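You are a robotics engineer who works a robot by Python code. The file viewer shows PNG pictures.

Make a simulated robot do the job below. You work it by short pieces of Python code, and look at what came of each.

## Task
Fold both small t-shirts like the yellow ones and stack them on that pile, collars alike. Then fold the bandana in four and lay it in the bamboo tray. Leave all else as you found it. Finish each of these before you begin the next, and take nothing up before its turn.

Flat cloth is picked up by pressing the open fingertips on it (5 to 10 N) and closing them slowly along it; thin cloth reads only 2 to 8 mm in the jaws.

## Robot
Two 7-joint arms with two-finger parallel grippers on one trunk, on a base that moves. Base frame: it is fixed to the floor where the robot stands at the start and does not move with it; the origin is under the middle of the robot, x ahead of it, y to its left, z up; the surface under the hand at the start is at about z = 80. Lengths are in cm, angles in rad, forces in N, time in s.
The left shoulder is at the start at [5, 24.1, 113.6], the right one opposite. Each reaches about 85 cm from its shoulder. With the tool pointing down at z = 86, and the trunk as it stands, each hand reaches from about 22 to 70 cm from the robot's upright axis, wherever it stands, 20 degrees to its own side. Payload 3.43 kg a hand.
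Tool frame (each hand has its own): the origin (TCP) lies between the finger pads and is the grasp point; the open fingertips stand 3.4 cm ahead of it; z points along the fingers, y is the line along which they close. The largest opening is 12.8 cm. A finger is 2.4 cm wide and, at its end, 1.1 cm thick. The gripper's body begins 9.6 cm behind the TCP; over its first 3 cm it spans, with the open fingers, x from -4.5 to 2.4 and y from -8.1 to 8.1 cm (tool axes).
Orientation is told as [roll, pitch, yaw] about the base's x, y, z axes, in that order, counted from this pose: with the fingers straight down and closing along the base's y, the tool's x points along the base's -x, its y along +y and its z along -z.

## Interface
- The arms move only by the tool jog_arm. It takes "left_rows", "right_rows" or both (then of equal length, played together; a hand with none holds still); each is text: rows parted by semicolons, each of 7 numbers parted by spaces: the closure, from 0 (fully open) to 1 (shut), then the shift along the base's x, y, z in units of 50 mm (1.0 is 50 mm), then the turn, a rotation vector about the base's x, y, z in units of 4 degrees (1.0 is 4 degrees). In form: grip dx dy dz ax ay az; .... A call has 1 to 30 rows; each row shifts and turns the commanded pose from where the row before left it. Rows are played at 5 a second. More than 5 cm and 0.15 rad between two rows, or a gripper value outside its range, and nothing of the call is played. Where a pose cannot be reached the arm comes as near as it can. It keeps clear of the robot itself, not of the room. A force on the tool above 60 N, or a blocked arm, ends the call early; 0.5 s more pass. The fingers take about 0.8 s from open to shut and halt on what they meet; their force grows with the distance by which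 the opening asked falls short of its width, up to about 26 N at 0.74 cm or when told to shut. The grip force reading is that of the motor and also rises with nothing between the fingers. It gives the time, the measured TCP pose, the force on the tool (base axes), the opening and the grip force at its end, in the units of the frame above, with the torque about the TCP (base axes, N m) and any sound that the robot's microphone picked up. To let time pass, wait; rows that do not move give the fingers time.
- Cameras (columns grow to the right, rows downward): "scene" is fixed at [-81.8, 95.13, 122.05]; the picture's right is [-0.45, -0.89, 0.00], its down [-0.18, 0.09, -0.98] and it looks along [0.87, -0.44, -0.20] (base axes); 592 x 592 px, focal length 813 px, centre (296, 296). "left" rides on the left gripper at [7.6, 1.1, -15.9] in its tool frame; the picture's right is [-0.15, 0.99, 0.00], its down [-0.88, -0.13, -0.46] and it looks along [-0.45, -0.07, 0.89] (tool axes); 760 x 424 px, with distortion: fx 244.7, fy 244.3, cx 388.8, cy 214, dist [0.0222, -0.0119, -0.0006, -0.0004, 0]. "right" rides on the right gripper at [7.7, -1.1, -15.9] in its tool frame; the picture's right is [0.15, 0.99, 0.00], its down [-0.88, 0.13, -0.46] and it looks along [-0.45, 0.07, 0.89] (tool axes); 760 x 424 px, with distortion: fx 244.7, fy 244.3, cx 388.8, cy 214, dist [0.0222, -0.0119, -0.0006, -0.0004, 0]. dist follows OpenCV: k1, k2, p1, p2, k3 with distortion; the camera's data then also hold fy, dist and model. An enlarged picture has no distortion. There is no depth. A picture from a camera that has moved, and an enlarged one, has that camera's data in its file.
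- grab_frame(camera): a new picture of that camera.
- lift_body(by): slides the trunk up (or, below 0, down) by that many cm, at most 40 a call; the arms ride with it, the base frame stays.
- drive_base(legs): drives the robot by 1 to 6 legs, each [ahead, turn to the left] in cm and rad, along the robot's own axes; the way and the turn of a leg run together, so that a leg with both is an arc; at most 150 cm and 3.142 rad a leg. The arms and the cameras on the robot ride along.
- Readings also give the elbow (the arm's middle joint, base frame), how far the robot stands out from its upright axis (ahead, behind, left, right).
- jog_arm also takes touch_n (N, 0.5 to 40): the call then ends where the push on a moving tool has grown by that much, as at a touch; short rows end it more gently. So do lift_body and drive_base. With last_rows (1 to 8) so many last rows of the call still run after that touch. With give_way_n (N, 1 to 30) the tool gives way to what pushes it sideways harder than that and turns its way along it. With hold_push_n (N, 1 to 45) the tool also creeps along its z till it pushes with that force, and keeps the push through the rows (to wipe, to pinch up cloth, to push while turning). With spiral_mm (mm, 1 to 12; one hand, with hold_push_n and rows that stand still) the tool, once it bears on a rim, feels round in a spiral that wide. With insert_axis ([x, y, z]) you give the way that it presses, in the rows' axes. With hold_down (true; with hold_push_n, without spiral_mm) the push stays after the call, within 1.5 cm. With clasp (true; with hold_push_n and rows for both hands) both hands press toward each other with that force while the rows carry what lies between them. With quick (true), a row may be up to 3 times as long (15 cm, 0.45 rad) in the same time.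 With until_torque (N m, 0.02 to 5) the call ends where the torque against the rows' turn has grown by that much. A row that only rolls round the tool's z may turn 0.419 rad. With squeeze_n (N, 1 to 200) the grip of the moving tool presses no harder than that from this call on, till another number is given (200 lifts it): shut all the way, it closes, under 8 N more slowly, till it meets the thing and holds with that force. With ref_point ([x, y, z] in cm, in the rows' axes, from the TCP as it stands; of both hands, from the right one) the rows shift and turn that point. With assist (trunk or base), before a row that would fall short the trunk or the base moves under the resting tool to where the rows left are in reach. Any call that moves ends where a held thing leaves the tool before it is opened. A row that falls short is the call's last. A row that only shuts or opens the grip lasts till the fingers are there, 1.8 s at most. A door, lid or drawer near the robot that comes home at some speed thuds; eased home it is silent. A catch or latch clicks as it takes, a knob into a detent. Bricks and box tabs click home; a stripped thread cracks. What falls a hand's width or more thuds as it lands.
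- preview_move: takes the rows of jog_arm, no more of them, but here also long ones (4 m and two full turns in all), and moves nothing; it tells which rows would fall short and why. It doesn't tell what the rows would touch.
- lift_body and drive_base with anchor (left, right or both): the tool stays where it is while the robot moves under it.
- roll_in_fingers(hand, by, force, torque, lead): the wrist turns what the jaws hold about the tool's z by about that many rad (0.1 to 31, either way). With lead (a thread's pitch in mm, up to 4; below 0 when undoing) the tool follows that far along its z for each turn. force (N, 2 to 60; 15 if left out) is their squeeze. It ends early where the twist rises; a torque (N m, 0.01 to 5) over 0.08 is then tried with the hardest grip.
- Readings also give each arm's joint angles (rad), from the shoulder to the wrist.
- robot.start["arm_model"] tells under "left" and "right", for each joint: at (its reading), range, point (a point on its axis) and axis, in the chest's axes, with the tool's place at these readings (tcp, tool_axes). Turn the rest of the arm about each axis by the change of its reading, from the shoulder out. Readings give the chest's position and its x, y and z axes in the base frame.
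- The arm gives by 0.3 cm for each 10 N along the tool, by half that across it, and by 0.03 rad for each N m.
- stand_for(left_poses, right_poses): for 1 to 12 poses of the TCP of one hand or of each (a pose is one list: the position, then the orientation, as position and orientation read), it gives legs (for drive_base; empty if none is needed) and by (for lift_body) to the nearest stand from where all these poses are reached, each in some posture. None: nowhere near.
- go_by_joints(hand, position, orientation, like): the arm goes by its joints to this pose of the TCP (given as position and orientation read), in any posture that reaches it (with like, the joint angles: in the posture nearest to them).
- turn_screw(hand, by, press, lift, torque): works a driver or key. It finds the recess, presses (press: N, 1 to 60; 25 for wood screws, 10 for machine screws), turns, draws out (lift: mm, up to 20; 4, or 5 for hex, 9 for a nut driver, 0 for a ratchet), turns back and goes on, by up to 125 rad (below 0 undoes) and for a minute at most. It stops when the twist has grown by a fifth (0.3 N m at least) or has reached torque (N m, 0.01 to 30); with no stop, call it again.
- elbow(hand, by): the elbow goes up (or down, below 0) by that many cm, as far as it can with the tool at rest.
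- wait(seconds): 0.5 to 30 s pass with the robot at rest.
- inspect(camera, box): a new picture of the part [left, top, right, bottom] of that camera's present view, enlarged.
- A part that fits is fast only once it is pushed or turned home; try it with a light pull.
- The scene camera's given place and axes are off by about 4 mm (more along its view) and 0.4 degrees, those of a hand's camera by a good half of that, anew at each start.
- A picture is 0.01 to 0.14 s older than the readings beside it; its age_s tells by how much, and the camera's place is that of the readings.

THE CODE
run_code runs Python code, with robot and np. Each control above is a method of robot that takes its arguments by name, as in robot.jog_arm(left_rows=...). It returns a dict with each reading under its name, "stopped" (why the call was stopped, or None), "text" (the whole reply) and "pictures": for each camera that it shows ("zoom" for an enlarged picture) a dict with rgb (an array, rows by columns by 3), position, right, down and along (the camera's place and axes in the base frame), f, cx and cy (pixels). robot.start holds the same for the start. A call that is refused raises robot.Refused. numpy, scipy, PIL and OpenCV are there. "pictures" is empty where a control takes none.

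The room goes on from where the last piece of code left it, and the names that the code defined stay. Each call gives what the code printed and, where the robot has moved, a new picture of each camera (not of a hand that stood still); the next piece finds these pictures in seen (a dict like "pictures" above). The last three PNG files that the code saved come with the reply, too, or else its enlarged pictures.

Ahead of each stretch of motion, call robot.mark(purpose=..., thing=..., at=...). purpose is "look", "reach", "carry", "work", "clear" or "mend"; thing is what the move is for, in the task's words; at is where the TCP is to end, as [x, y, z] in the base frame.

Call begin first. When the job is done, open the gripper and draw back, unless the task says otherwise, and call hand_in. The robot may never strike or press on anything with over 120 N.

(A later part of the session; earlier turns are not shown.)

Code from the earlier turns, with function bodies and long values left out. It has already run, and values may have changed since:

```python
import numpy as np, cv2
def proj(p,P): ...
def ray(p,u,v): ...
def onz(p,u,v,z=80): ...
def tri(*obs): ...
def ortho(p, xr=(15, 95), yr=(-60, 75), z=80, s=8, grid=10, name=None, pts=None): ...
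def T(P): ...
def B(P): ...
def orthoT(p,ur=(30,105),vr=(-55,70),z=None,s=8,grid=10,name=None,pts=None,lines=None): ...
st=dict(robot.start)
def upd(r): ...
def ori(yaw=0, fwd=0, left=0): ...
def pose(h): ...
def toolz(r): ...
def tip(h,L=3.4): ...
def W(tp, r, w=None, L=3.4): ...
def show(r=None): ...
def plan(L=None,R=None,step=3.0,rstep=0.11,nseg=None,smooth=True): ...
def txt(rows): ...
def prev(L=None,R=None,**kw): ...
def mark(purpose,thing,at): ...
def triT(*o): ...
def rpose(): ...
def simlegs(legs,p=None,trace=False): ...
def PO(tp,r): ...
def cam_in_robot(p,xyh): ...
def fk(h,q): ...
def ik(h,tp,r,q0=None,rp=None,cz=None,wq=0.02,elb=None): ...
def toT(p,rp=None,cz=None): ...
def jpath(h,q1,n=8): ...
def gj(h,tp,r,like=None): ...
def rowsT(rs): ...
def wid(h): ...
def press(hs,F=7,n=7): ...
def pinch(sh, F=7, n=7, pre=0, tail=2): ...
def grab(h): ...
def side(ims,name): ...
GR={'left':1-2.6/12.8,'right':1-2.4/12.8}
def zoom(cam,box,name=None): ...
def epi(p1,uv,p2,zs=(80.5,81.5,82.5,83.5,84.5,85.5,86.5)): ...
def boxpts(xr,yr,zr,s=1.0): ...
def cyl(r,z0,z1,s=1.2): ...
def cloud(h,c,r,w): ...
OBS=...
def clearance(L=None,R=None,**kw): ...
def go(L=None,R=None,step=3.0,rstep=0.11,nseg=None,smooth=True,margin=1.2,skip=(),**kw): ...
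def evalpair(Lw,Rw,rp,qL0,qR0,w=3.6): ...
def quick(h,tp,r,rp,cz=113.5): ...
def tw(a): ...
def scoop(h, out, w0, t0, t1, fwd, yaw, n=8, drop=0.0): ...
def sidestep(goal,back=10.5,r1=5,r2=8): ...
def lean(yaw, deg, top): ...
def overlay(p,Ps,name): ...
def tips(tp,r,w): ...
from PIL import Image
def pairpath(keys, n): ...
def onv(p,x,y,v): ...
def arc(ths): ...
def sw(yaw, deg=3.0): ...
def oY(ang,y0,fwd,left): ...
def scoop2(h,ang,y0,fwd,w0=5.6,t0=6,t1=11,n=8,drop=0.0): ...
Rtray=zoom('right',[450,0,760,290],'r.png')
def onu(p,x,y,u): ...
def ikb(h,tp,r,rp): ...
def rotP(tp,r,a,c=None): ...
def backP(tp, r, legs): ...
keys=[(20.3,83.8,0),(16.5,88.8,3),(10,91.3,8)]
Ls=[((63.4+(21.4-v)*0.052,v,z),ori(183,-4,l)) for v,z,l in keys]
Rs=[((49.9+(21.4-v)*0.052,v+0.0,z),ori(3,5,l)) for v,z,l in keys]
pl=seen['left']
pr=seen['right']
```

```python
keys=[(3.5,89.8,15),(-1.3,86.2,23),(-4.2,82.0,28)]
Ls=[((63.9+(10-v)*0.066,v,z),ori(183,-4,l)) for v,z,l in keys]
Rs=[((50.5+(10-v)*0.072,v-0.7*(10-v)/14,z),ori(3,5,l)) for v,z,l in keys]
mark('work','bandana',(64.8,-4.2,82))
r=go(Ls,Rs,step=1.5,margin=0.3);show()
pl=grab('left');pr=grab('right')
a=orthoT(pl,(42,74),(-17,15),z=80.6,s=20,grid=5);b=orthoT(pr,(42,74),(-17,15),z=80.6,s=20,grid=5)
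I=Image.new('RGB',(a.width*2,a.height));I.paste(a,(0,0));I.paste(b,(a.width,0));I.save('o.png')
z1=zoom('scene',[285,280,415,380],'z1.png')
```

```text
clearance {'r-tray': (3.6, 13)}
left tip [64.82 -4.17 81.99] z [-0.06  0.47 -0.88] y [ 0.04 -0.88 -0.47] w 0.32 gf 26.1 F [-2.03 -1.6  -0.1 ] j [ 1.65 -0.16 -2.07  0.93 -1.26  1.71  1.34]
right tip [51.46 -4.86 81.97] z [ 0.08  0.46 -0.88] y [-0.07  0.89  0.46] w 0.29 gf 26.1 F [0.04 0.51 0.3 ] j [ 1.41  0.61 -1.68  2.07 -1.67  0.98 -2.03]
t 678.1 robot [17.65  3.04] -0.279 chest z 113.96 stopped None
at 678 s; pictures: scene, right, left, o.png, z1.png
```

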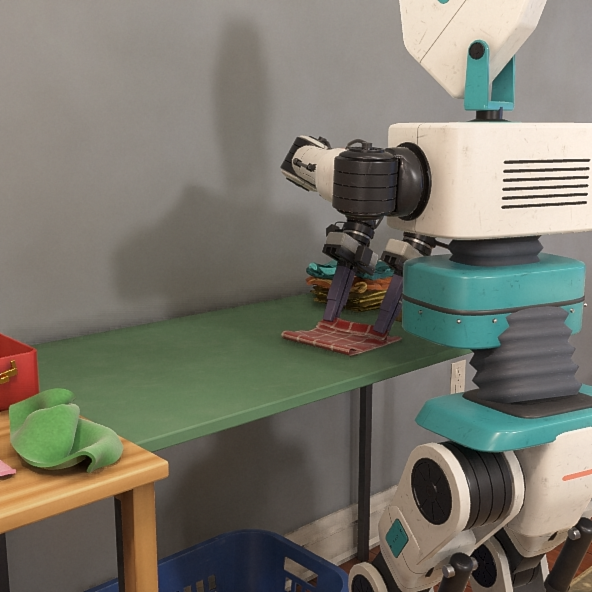

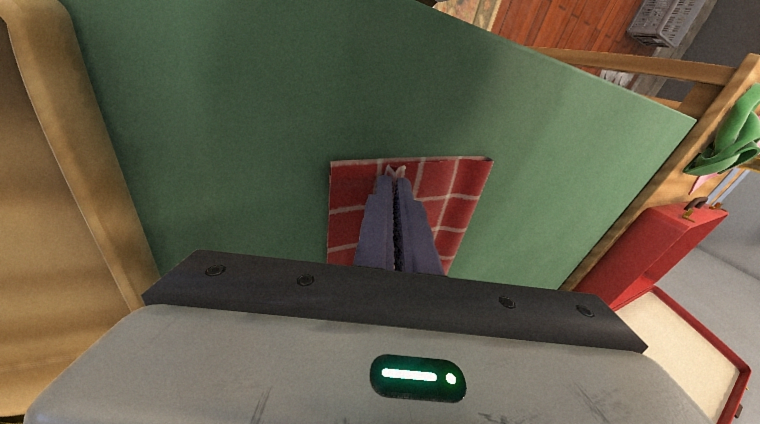

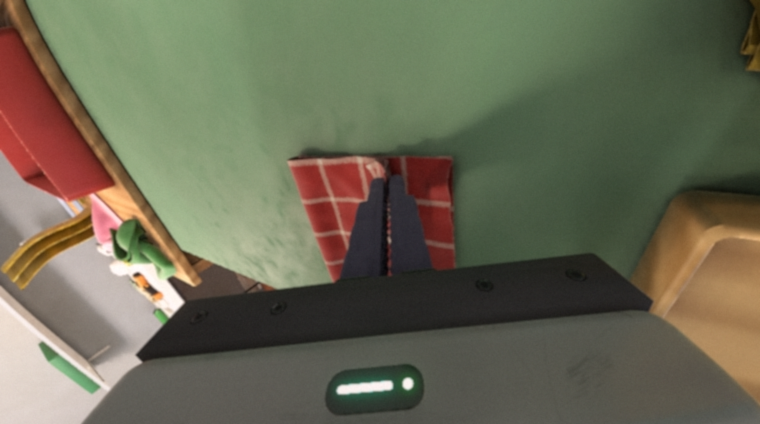

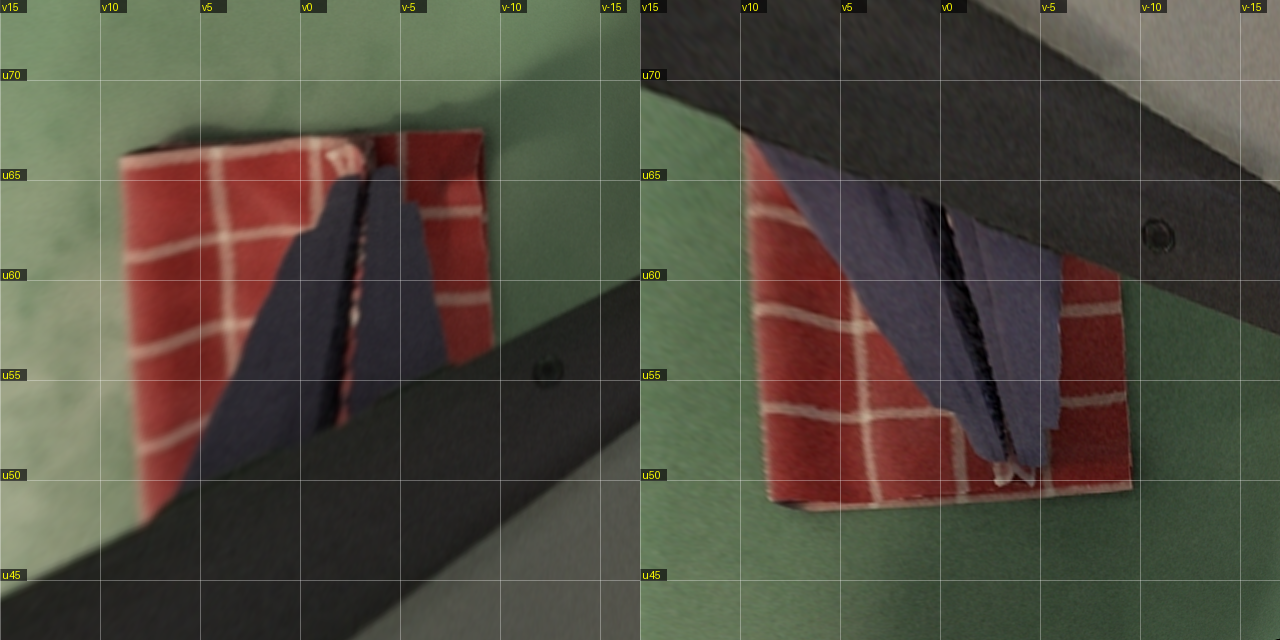

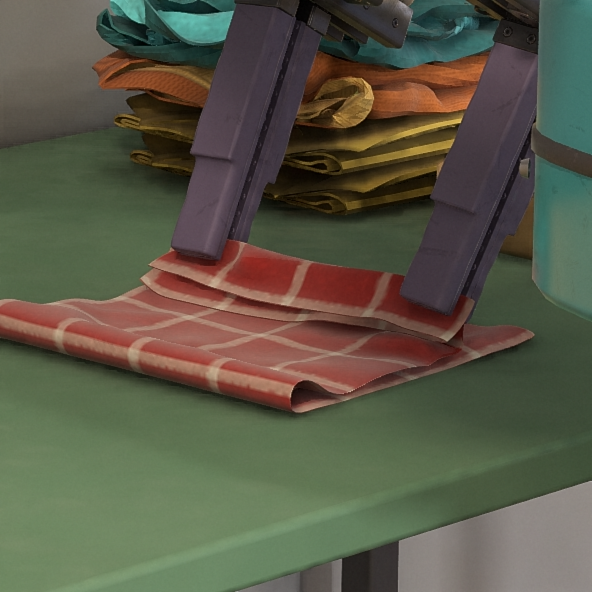

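```python
def relw(seq,base):
    # seq rows: (v of rear finger's inner face, z, tilt, opening); base=(u0,v0,dv,yaw,fwd)
    u0,v0,dv,y,f=base;o=[]
    for v,z,l,w in seq:
        c=np.array([v,z])-w/2*np.array([np.cos(np.radians(l)),np.sin(np.radians(l))])
        o.append(((u0-(c[0]-v0)*0.05,c[0]+dv,c[1]),ori(y,f,l),w))
    return o
bL=(64.8,-4.2,0,183,-4);bR=(51.5,-4.2,-0.7,3,5)
seq=[(-3.8,82.25,23,1.2),(-3.2,82.3,14,2.2),(-2.6,82.1,5,3.0)]
mark('work','bandana',(64.8,-4.1,82))
r=go(relw(seq,bL),relw(seq,bR),step=1.0,rstep=0.08,margin=0.3,smooth=False);show()
z1=zoom('scene',[285,280,415,380],'z1.png');z2=zoom('left',[310,120,480,240],'z2.png');z3=zoom('right',[310,120,480,240],'z3.png')
```

```text
left tip [64.82 -4.16 82.01] z [-0.07  0.09 -0.99] y [ 0.05 -0.99 -0.09] w 3.0 gf 0.1 F [-1.98 -3.59 -0.9 ] j [ 1.72  0.23 -1.96  1.41 -1.3   1.35  1.43]
right tip [51.55 -4.76 81.99] z [ 0.09  0.09 -0.99] y [-0.06  0.99  0.09] w 2.98 gf 0.0 F [-0.25 -0.14 -1.2 ] j [ 1.58  0.27 -1.75  1.99 -1.72  1.3  -1.74]
t 679.9 robot [17.65  3.04] -0.279 chest z 114.1 stopped None
at 680 s; pictures: scene, right, left, z1.png, z2.png, z3.png
```

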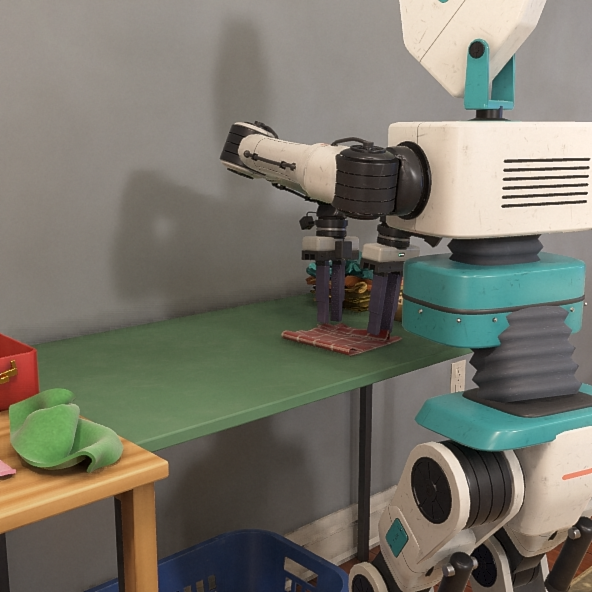

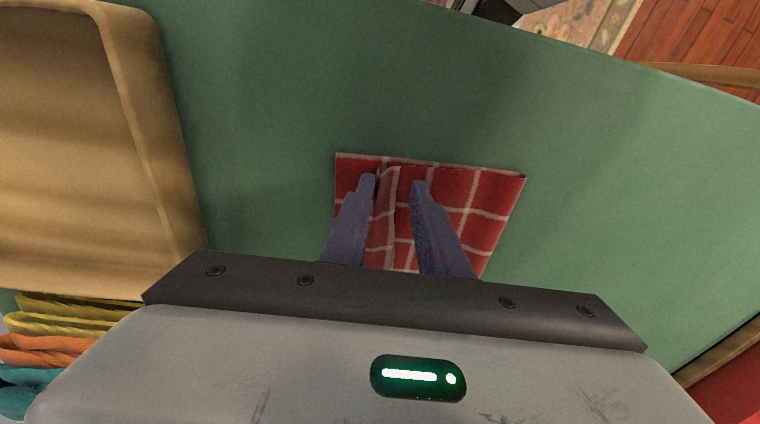

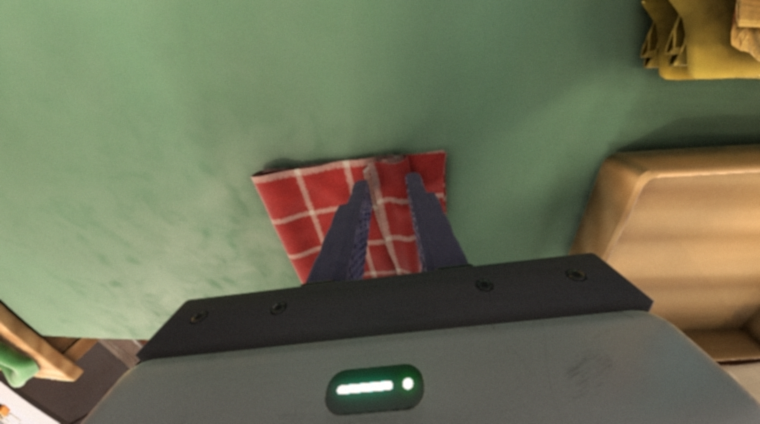

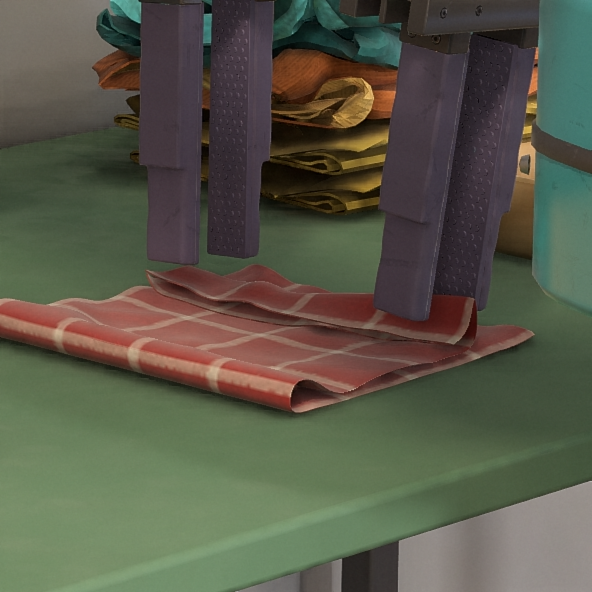

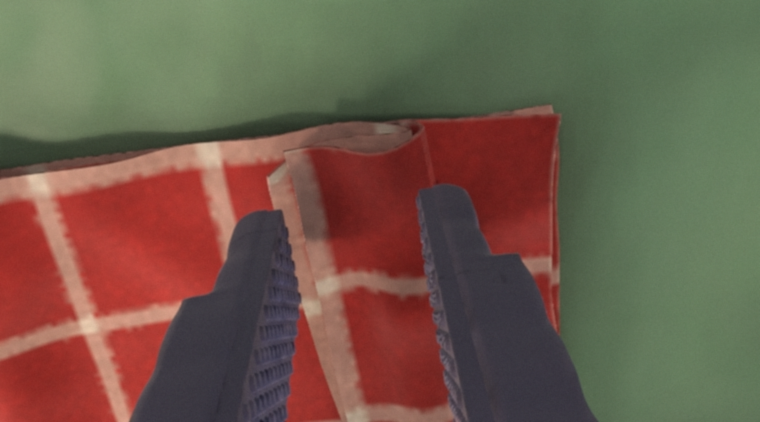

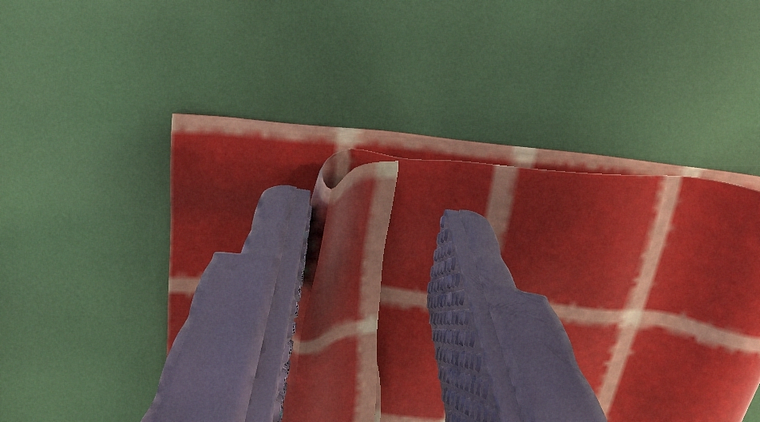

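```python
for a in [(146,269),(150,284)]:
    for b in [(285,150),(268,177)]:
        print(a,b,triT((z1,*a),(z2,*b)))
print('near corner',triT((z1,451,344),(z3,398,161)),triT((z1,474,297),(z3,322,185)))
print('bottom corner',triT((z1,533,333),(z3,173,114)), 'top side',triT((z1,405,363),(z3,520,170)))
print('far stripe', triT((z1,122,297),(z2,205,145)))
```

```text
(146, 269) (285, 150) (array([67.14, -2.84, 81.64]), [0.19, 0.19])
(146, 269) (268, 177) (array([66.6 , -2.35, 81.82]), [0.16, 0.16])
(150, 284) (285, 150) (array([66.87, -2.74, 80.98]), [0.25, 0.25])
(150, 284) (268, 177) (array([66.3 , -2.25, 81.17]), [0.22, 0.22])
near corner (array([49.45, -4.17, 81.24]), [0.02, 0.02]) (array([49.71, -6.01, 82.95]), [0.03, 0.03])
bottom corner (array([49.38, -9.54, 80.81]), [0.07, 0.07]) top side (array([49.28, -1.08, 80.98]), [0.02, 0.02])
far stripe (array([66.94, -0.83, 80.7 ]), [0.39, 0.39])
at 680 s; pictures: none, as the robot has not moved
```

```python
seqL=[(-1.3,81.7,-3,3.0),(-1.2,80.6,-8,3.0),(-3.5,80.55,-8,3.0),(-6,80.6,-8,3.0),(-8.6,80.55,-8,3.0),(-9.4,81.6,-6,3.0)]
seqR=[(-1.8,81.7,-3,3.0),(-1.7,80.6,-8,3.0),(-3.8,80.55,-8,3.0),(-6.2,80.6,-8,3.0),(-8.6,80.55,-8,3.0),(-9.4,81.6,-6,3.0)]
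mark('work','bandana',(65.1,-10.9,81.7))
r=go(relw(seqL,bL),relw(seqR,(51.3,-4.2,-0.7,3,5)),step=0.8,rstep=0.08,margin=0.3,smooth=False);show()
z1=zoom('scene',[285,280,415,380],'z1.png');z2=zoom('left',[230,110,450,260],'z2.png');z3=zoom('right',[340,110,580,260],'z3.png')
```

```text
left tip [ 65.06 -10.85  81.71] z [-0.07 -0.11 -0.99] y [ 0.05 -0.99  0.1 ] w 3.0 gf 0.0 F [-1.33 -1.7  -1.9 ] j [ 1.68  0.2  -1.9   1.35 -1.3   1.2   1.41]
right tip [ 51.72 -11.67  81.72] z [ 0.09 -0.1  -0.99] y [-0.05  0.99 -0.11] w 2.98 gf 0.0 F [ 0.1   1.43 -0.9 ] j [ 1.65  0.31 -1.83  2.   -1.71  1.42 -1.76]
t 683.8 robot [17.65  3.04] -0.279 chest z 113.92 stopped None
at 684 s; pictures: scene, right, left, z1.png, z2.png, z3.png
```

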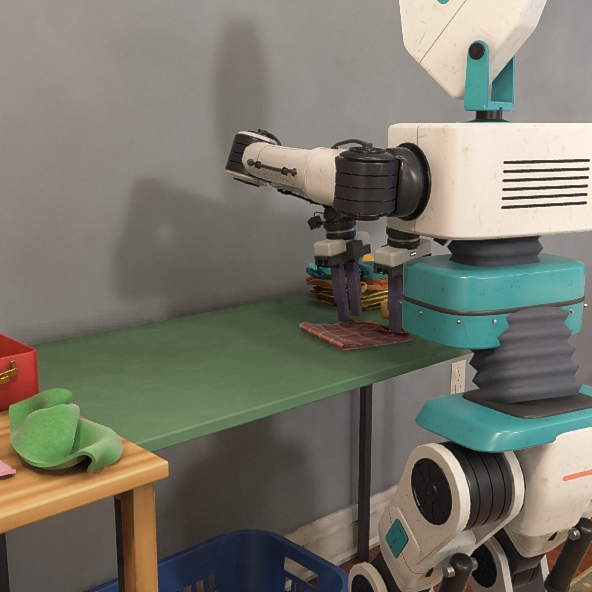

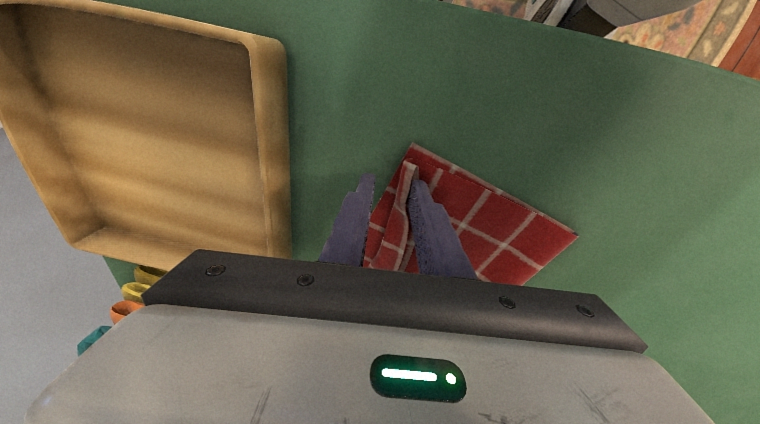

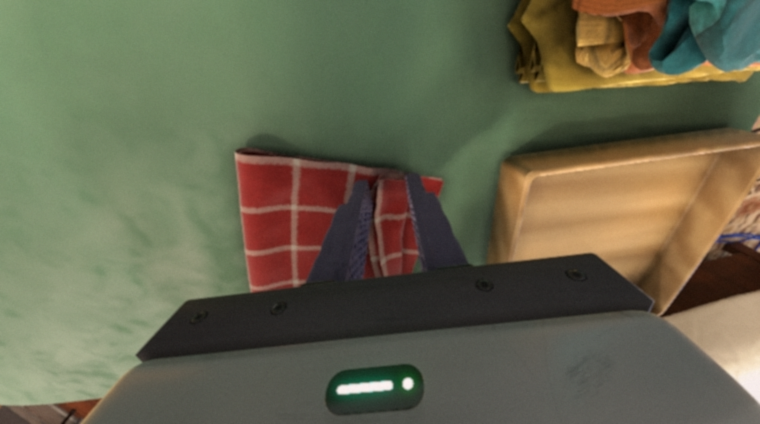

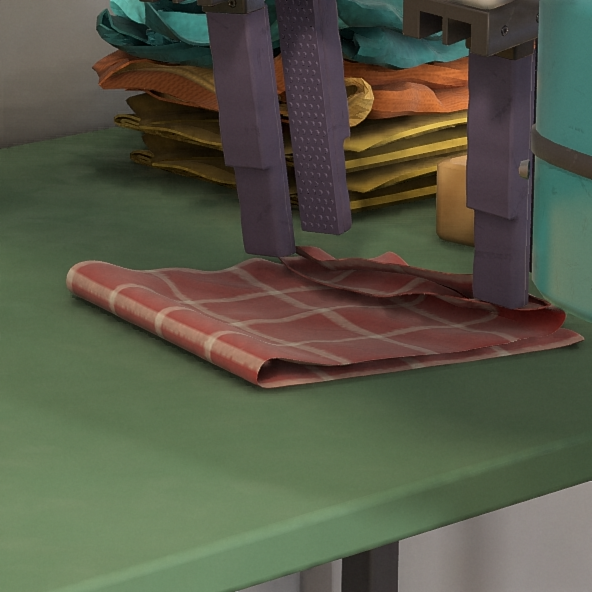

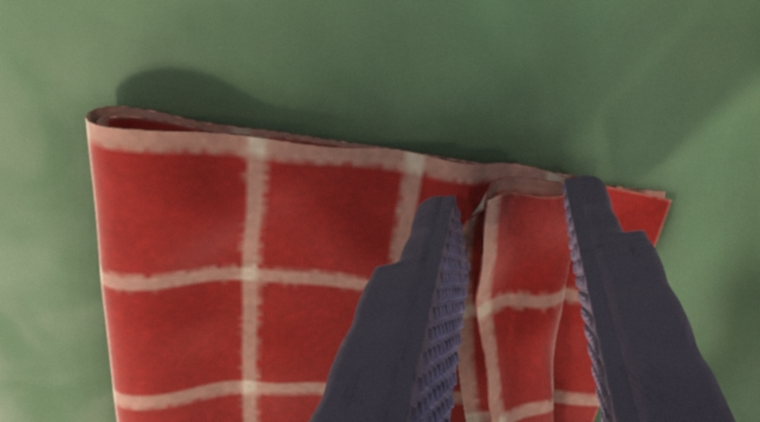

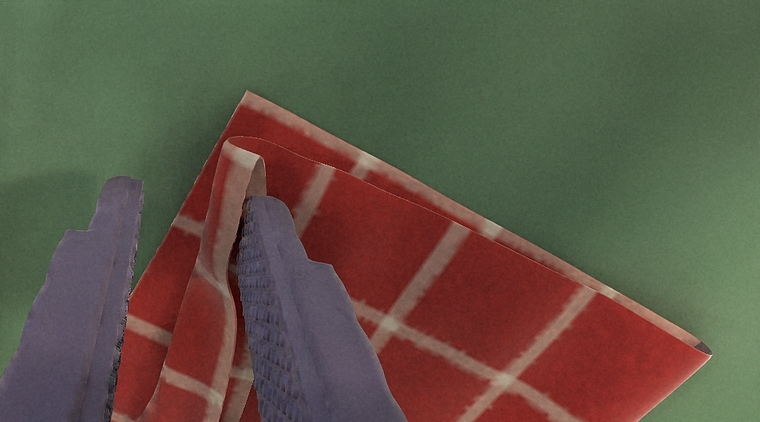

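```python
pl=grab('left');pr=grab('right')
a=orthoT(pl,(42,74),(-23,9),z=80.7,s=20,grid=5);b=orthoT(pr,(42,74),(-23,9),z=80.7,s=20,grid=5)
I=Image.new('RGB',(a.width*2,a.height));I.paste(a,(0,0));I.paste(b,(a.width,0));I.save('o.png')
z4=zoom('scene',[325,300,424,360],'z4.png');z5=zoom('right',[355,140,482,290],'z5.png')
print('near: bottom corner',triT((z1,584,337),(z3,247,91)),'crease',triT((z1,259,378),(z3,711,353)),'hem fold',triT((z1,565,315),(z3,224,142)))
print('far: crease',triT((z1,69,280),(z2,87,118)),'hem edge',triT((z1,283,260),(z2,476,210)),triT((z1,298,247),(z2,493,196)),'bottom',triT((z1,392,252),(z2,670,198)))
```

```text
near: bottom corner (array([ 47.47, -10.73,  80.77]), [0.06, 0.06]) crease (array([51.98,  5.26, 81.07]), [0.14, 0.14]) hem fold (array([ 48.82, -11.04,  81.47]), [0.06, 0.06])
far: crease (array([69.48, -0.1 , 81.22]), [0.23, 0.23]) hem edge (array([65.29, -9.98, 81.15]), [0.3, 0.3]) (array([ 65.55, -10.77,  81.5 ]), [0.65, 0.65]) bottom (array([ 64.36, -16.41,  80.51]), [0.51, 0.51])
at 684 s; pictures: o.png, z4.png, z5.png
```

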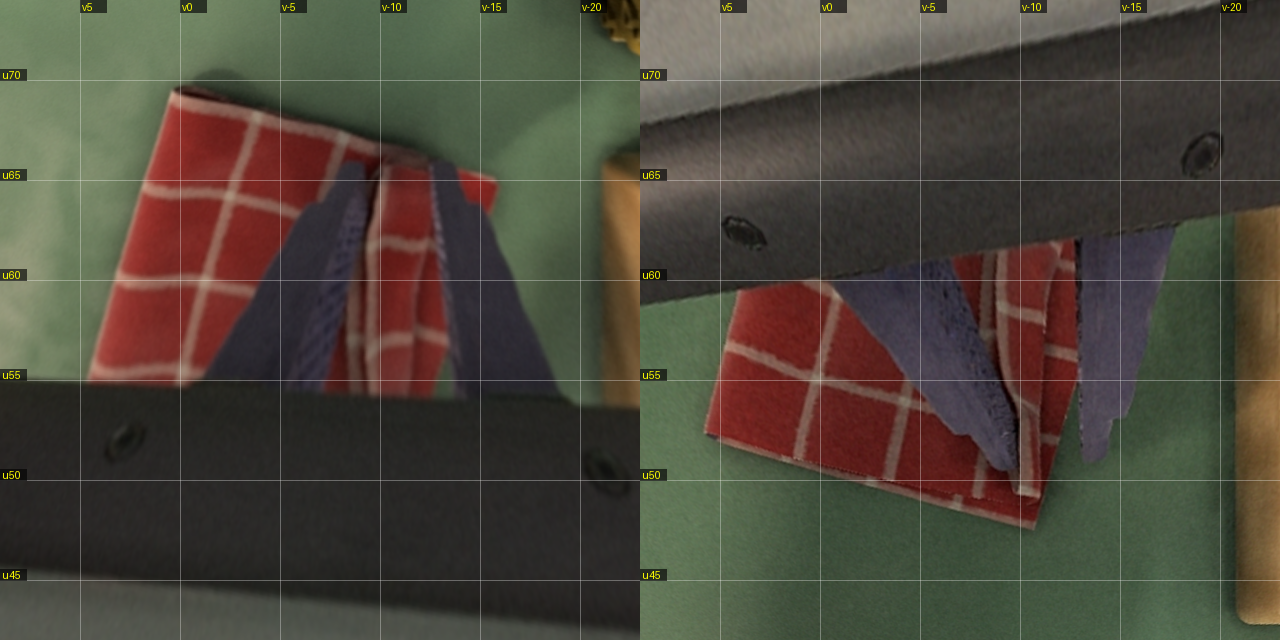

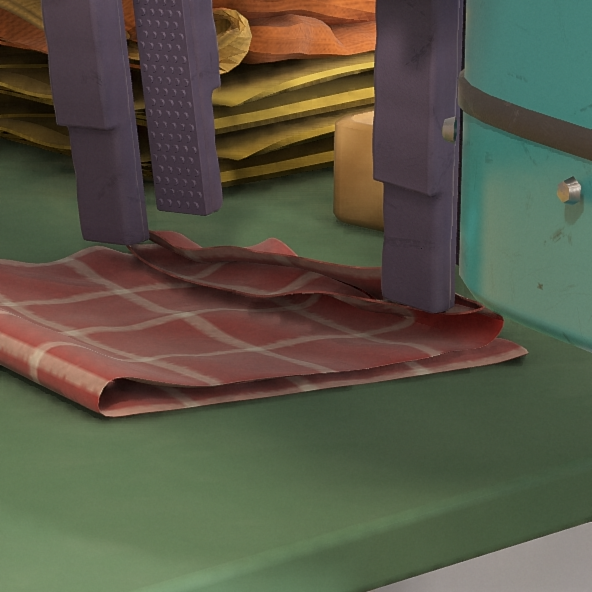

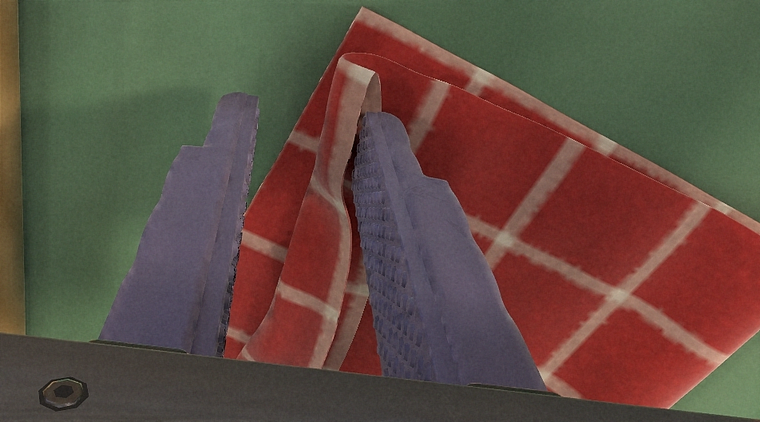

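```python
ang=-16.5
def PF(a,b,z,O=(47.5,-10.7),an=None):
    t=np.radians(ang if an is None else an)
    return (O[0]+a*np.cos(t)+b*np.sin(t),O[1]+a*np.sin(t)-b*np.cos(t),z)
oL=oY(ang,180,-3,-3);oR=oY(ang,0,6,-3)
Ls=[((65.2,-9.8,83.4),ori(177,-4,-5),3.0),(PF(15.6,-7.6,83.2),oL,0.9),(PF(15.6,-8.1,81.0),oL,0.6)]
Rs=[((51.8,-10.4,83.6),ori(-3,5,-5),3.0),(PF(3.0,-5.8,83.3),oR,0.9),(PF(3.0,-6.3,81.0),oR,0.6)]
print(np.round([x[0] for x in Ls+Rs],1))
mark('mend','bandana',PF(15.6,-8.1,80.4))
r=go(Ls,Rs,step=1.3,rstep=0.09,margin=0.3)
press(['left','right'],F=6,n=5);show()
z1=zoom('scene',[295,290,415,370],'z1.png');z2=zoom('left',[290,110,510,260],'z2.png');z3=zoom('right',[290,110,510,260],'z3.png')
```

```text
[[ 65.2  -9.8  83.4]
 [ 64.6  -7.8  83.2]
 [ 64.8  -7.4  81. ]
 [ 51.8 -10.4  83.6]
 [ 52.   -6.   83.3]
 [ 52.2  -5.5  81. ]]
left tip [64.78 -7.39 80.37] z [-0.06 -0.03 -1.  ] y [-0.28 -0.96  0.04] w 0.5 gf 0.3 F [-1.33 -1.7   5.2 ] j [ 1.66  0.24 -1.92  1.41 -1.35  1.24  1.1 ]
right tip [52.18 -5.52 80.32] z [ 0.09 -0.08 -0.99] y [ 0.29  0.96 -0.05] w 0.5 gf 0.0 F [ 0.05 -1.99  7.4 ] j [ 1.6   0.12 -1.82  1.88 -1.71  1.4  -1.36]
t 687.6 robot [17.65  3.04] -0.279 chest z 114.05 stopped None
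at 688 s; pictures: scene, right, left, z1.png, z2.png, z3.png
```

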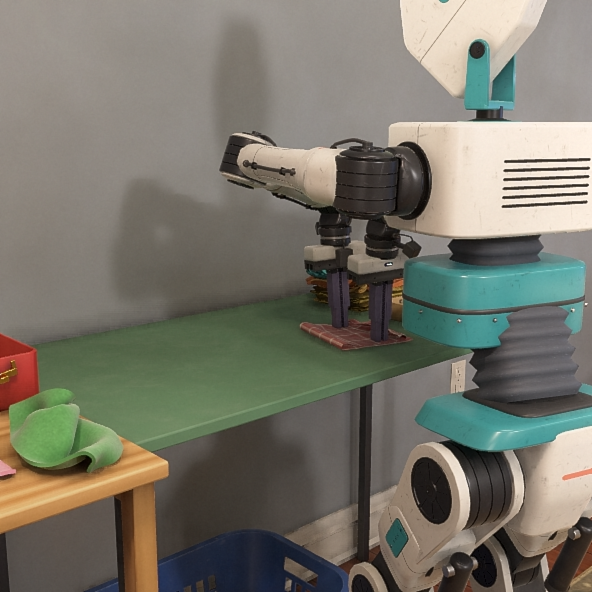

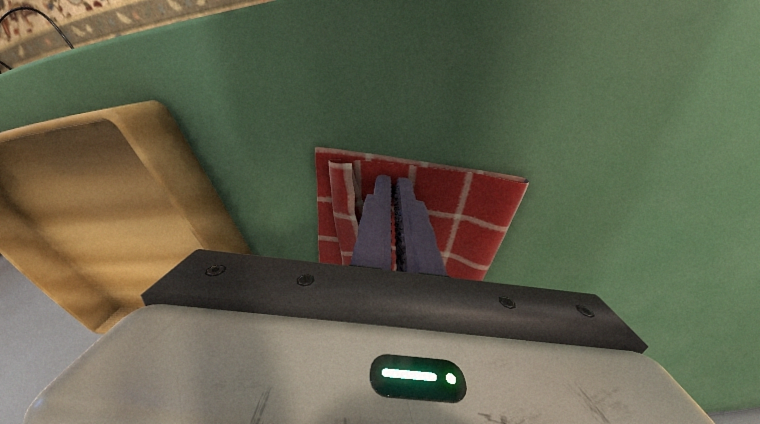

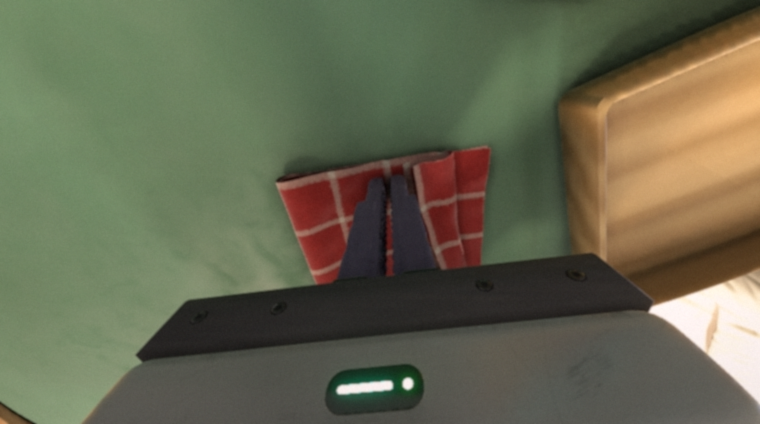

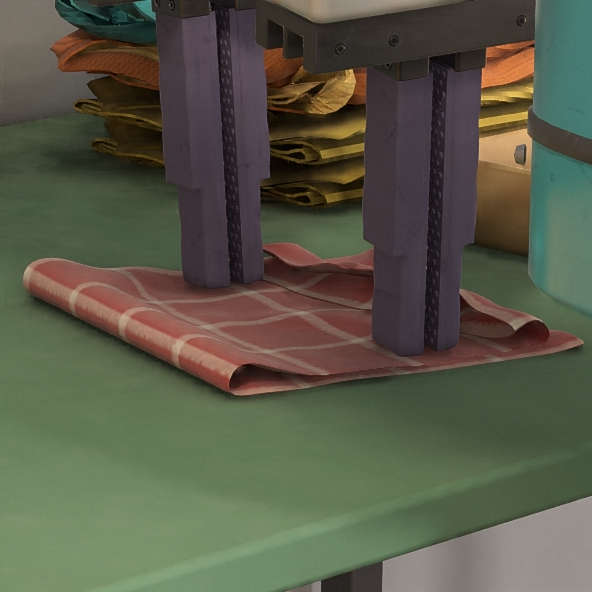

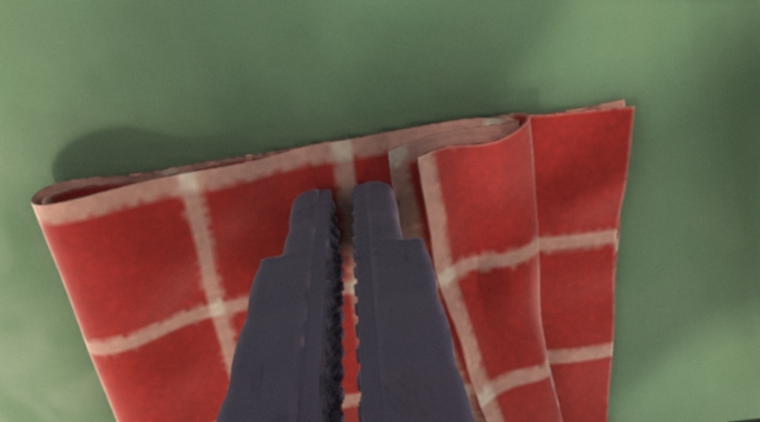

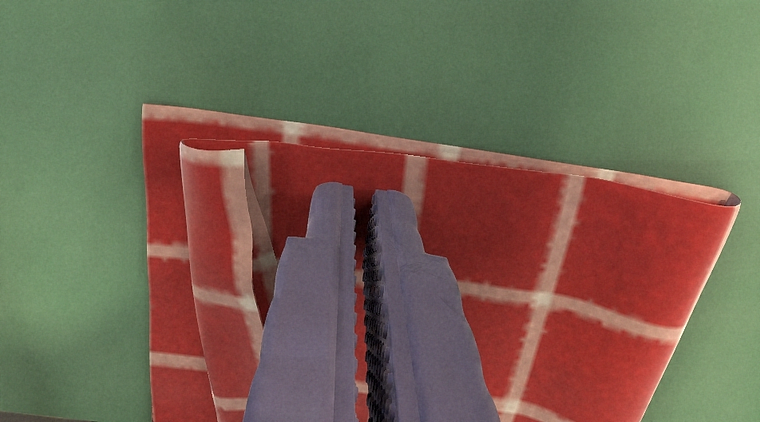

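```python
def spread(ws,an,F=6,n=12,tail=2):
    out=np.array([np.sin(np.radians(an)),-np.cos(np.radians(an)),0]);kw={}
    for h,w1 in ws.items():
        w0=wid(h);y=pose(h)[1].apply([0,1,0]);y=y*np.sign(y@out);d=y*(w1-w0)/2/n
        rows=[(w0+(w1-w0)*min(i+1,n)/n,*(d if 0<i<=n else 0*d)) for i in range(n+tail)]
        kw[h+'_rows']=rowsT(rows);GR[h]=1-w1/12.8
    r=upd(robot.jog_arm(**kw,hold_push_n=F))
    if r['stopped']:print('STOPPED',r['stopped'])
    return r
mark('mend','bandana',PF(15.6,-4.6,80.5))
spread({'left':7.6,'right':6.3},ang);show()
z1=zoom('scene',[295,290,415,370],'z1.png');z2=zoom('left',[290,110,510,260],'z2.png');z3=zoom('right',[290,110,510,260],'z3.png')
```

```text
left tip [ 63.87 -10.67  80.46] z [-0.06 -0.02 -1.  ] y [-0.28 -0.96  0.03] w 7.56 gf 0.2 F [-0.33 -1.15  5.9 ] j [ 1.65  0.13 -1.91  1.31 -1.34  1.27  1.13]
right tip [51.41 -8.15 80.45] z [ 0.09 -0.07 -0.99] y [ 0.29  0.96 -0.04] w 6.3 gf 0.2 F [1.4 2.3 5.6] j [ 1.61  0.22 -1.83  1.96 -1.73  1.38 -1.37]
t 691.5 robot [17.65  3.04] -0.279 chest z 114.04 stopped None
at 692 s; pictures: scene, right, left, z1.png, z2.png, z3.png
```

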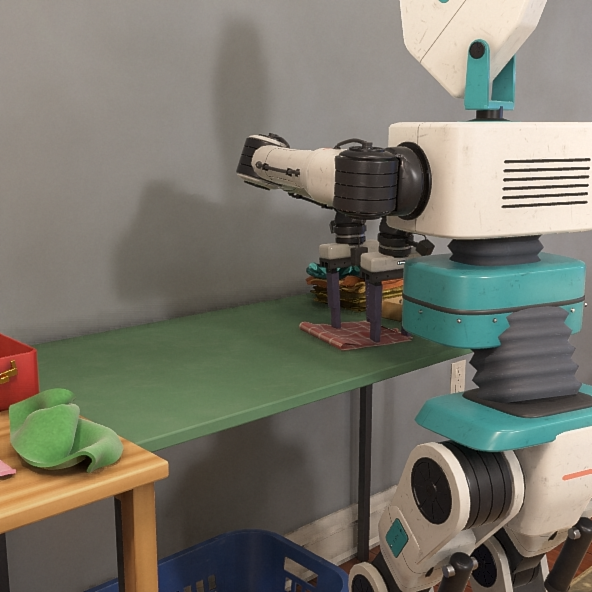

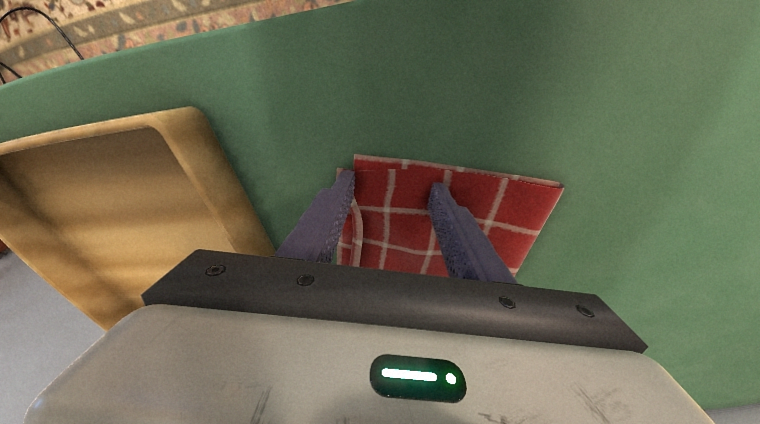

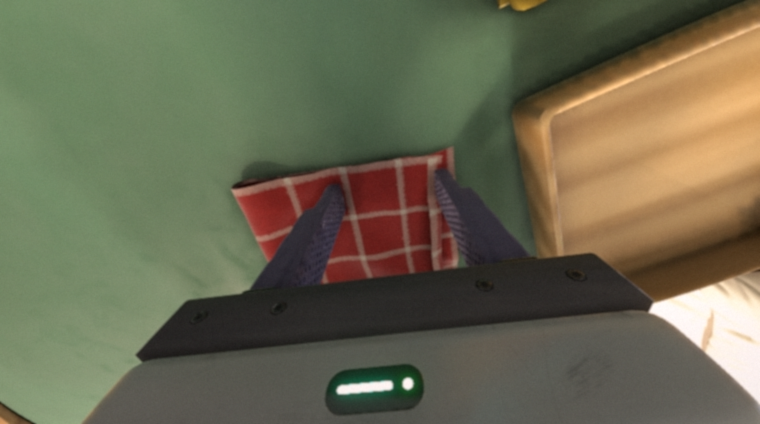

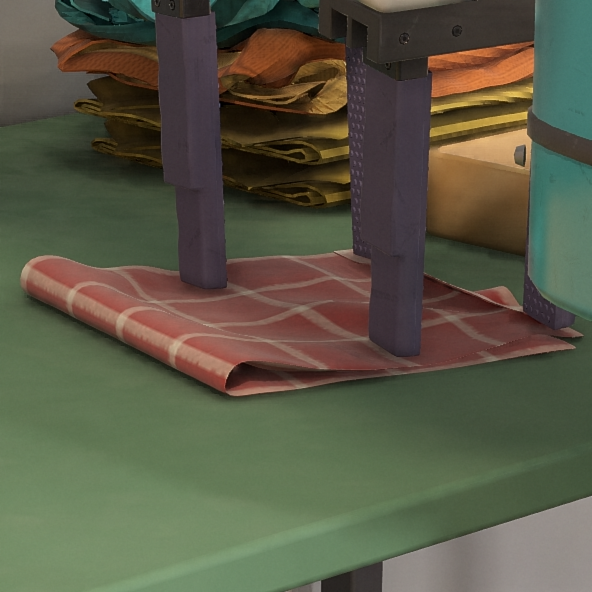

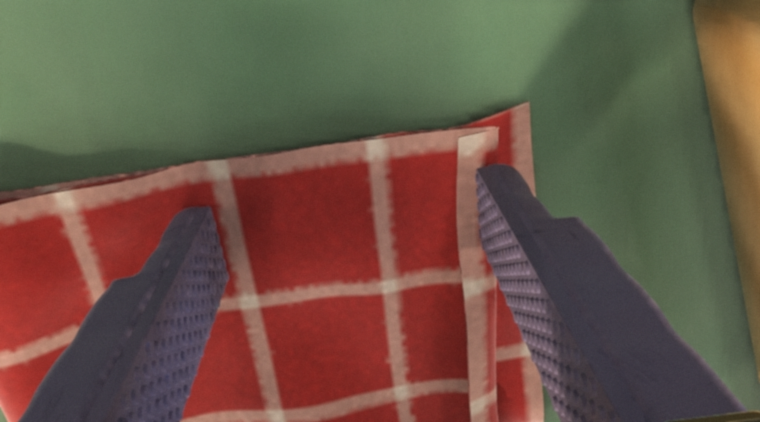

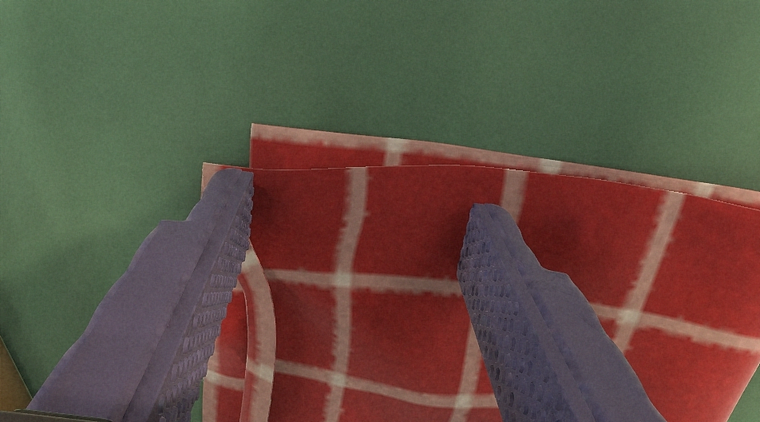

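```python
sc=grab('scene')
for x,y,rp in ((446,430,(17.75,2.9,0.175)),(448,430,(15.2,2.35,0.045)),(417,425,(17.65,3.04,-0.279))):
    o,d=ray(sc,x,y);o=T(o);d=T(d);n=np.array([-d[1],d[0]]);n/=np.linalg.norm(n)
    s=(o[:2]-np.array(rp[:2]))@n; t=((np.array(rp[:2])-o[:2])@d[:2])/(d[:2]@d[:2])
    print('dir',round(np.degrees(np.arctan2(n[1],n[0])-rp[2]),1),'support',round(s,1),'z',round((o+t*d)[2],1))
qL=np.array(st['left_joint angles']);qR=np.array(st['right_joint angles'])
for hd in (-0.5,-0.58,-0.66):
    rp=(17.65,3.04,hd);o=[]
    for v,z,l in ((-24,101,0),(-26,91,0),(-34,81,0),(-37,81,0)):
        a=ikb('left',(62.0,v,z),ori(180,-3,l),rp);b=ikb('right',(49.4,v,z),ori(0,6,l),rp);o.append((a[1],float(a[0][1].round(2)),float(a[0][3].round(2)),b[1],float(b[0][6].round(2))))
    print(hd,o)
pl=grab('left');pr=grab('right')
a=orthoT(pl,(38,78),(-50,-10),z=85.5,s=14,grid=5);b=orthoT(pr,(38,78),(-50,-10),z=85.5,s=14,grid=5);c=orthoT(Rtray,(38,78),(-50,-10),z=85.5,s=14,grid=5)
I=Image.new('RGB',(a.width*3,a.height));I.paste(a,(0,0));I.paste(b,(a.width,0));I.paste(c,(2*a.width,0));I.save('o.png')
```

```text
dir 25.9 support 8.8 z 72.7
dir 33.2 support 10.9 z 73.1
dir 54.0 support 13.6 z 73.5
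-0.5 [(0.0, -0.05, 0.92, 0.0, -2.27), (0.0, -0.09, 0.92, 0.0, -2.28), (1.9, -0.38, 0.39, 0.0, -2.5), (3.73, -0.38, 0.42, 0.0, -2.6)]
-0.58 [(0.0, 0.08, 1.07, 0.0, -2.32), (0.0, 0.04, 1.07, 0.0, -2.33), (0.45, -0.38, 0.26, 0.0, -2.55), (2.23, -0.38, 0.29, 0.0, -2.64)]
-0.66 [(0.0, 0.2, 1.2, 0.0, -2.38), (0.0, 0.16, 1.2, 0.0, -2.39), (0.0, -0.19, 0.55, 0.0, -2.6), (0.88, -0.38, 0.16, 0.0, -2.69)]
at 692 s; pictures: o.png
```

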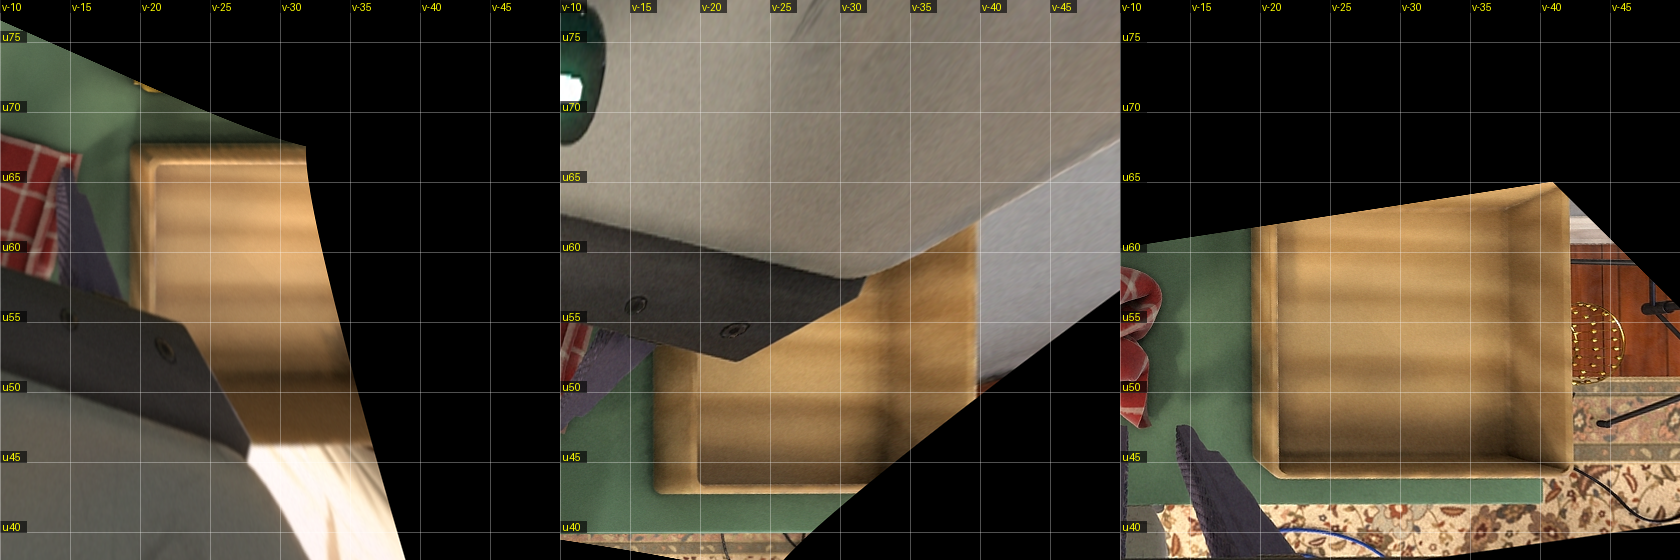

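```python
zz=83.3
a=orthoT(pl,(38,78),(-50,-10),z=zz,s=14,grid=5);b=orthoT(pr,(38,78),(-50,-10),z=zz,s=14,grid=5);c=orthoT(Rtray,(38,78),(-50,-10),z=zz,s=14,grid=5)
I=Image.new('RGB',(a.width*3,a.height));I.paste(a,(0,0));I.paste(b,(a.width,0));I.paste(c,(2*a.width,0));I.save('o.png')
print(T(pl['position']).round(1),T(pr['position']).round(1),T(Rtray['position']).round(1))
z2=zoom('left',[490,0,760,310],'z2.png');z3=zoom('right',[0,90,290,340],'z3.png')
```

```text
[ 72.  -13.5  99.4] [42.  -5.7 99. ] [ 52.5 -10.9 106. ]
at 692 s; pictures: o.png, z2.png, z3.png
```

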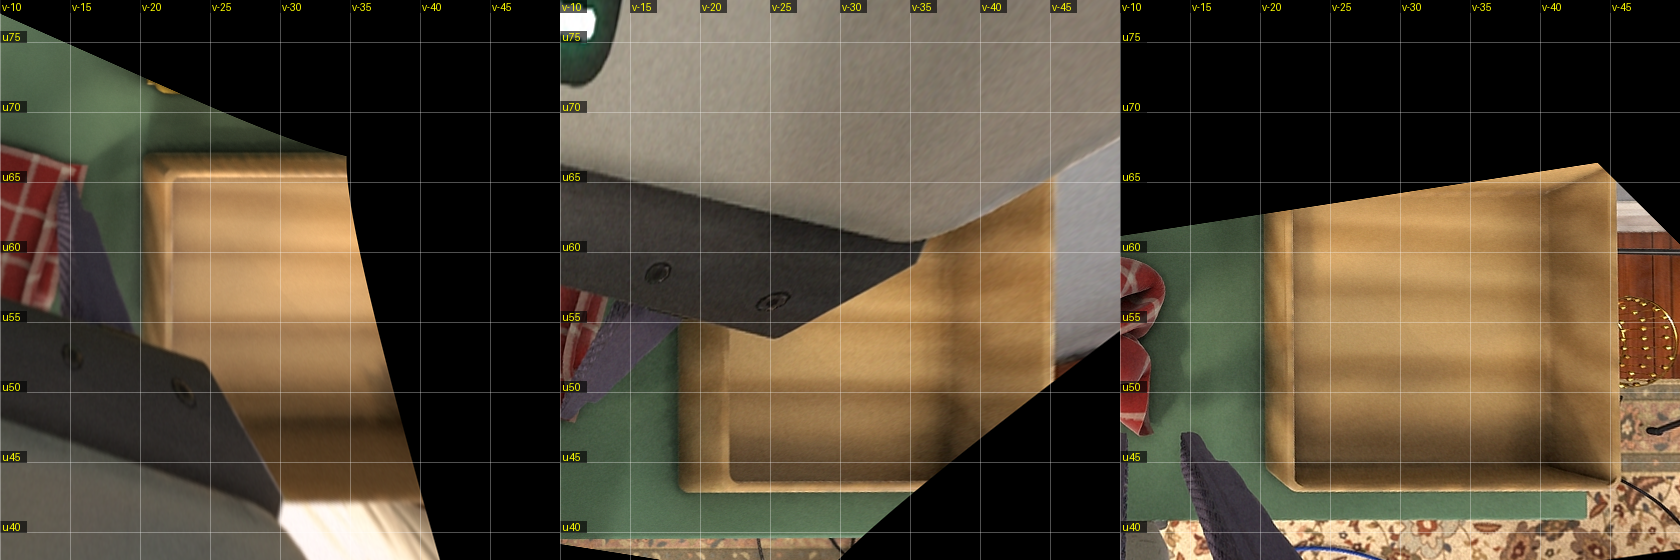

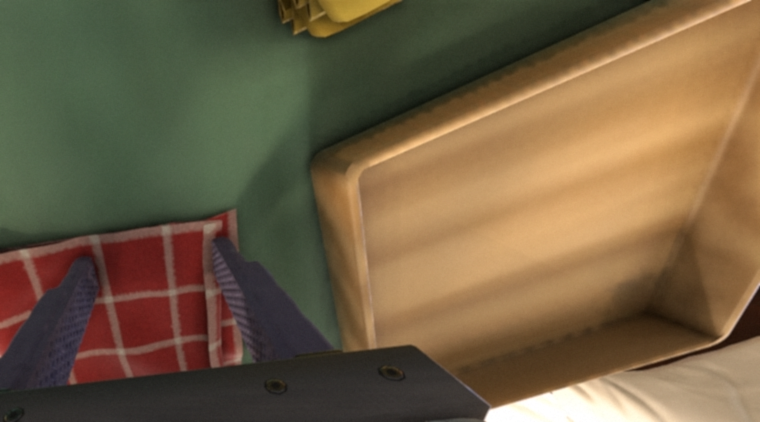

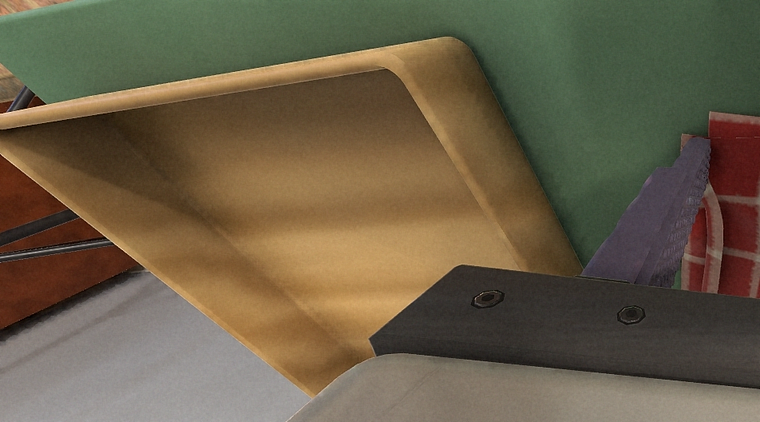

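```python
OBS['tray']=((42.9,-45.4,80),(66.3,-21.5,83.5))
oL=oY(ang,180,-3,0.7);oR=oY(ang,0,5,0.5)
Ls=[(PF(15.6,-4.7,81.7),oL,7.3),(PF(15.6,-5.4,81.9),oL,4.8),(PF(15.6,-5.4,80.9),oL,4.8)]
Rs=[(PF(3.0,-3.6,81.7),oR,6.1),(PF(3.1,-5.3,81.9),oR,4.8),(PF(3.1,-5.3,80.9),oR,4.8)]
mark('reach','bandana',PF(15.6,-5.4,80.4))
r=go(Ls,Rs,step=0.8,rstep=0.09,margin=0.3)
press(['left','right'],F=8,n=6);show()
z1=zoom('scene',[295,290,415,370],'z1.png');z2=zoom('left',[290,110,510,260],'z2.png');z3=zoom('right',[290,110,510,260],'z3.png')
```

```text
clearance {'arms': (3.1, 4)}
left tip [ 63.89 -10.05  80.32] z [-0.05  0.02 -1.  ] y [-0.28 -0.96  0.  ] w 4.77 gf 0.1 F [-1.1 -2.7  6.4] j [ 1.65  0.12 -1.92  1.31 -1.35  1.29  1.13]
right tip [51.95 -6.72 80.27] z [ 0.08 -0.03 -1.  ] y [ 0.29  0.96 -0.  ] w 4.77 gf 0.1 F [-1.04 -2.51  8.8 ] j [ 1.59  0.21 -1.81  1.93 -1.72  1.36 -1.4 ]
t 694.9 robot [17.65  3.04] -0.279 chest z 114.04 stopped None
at 695 s; pictures: scene, right, left, z1.png, z2.png, z3.png
```

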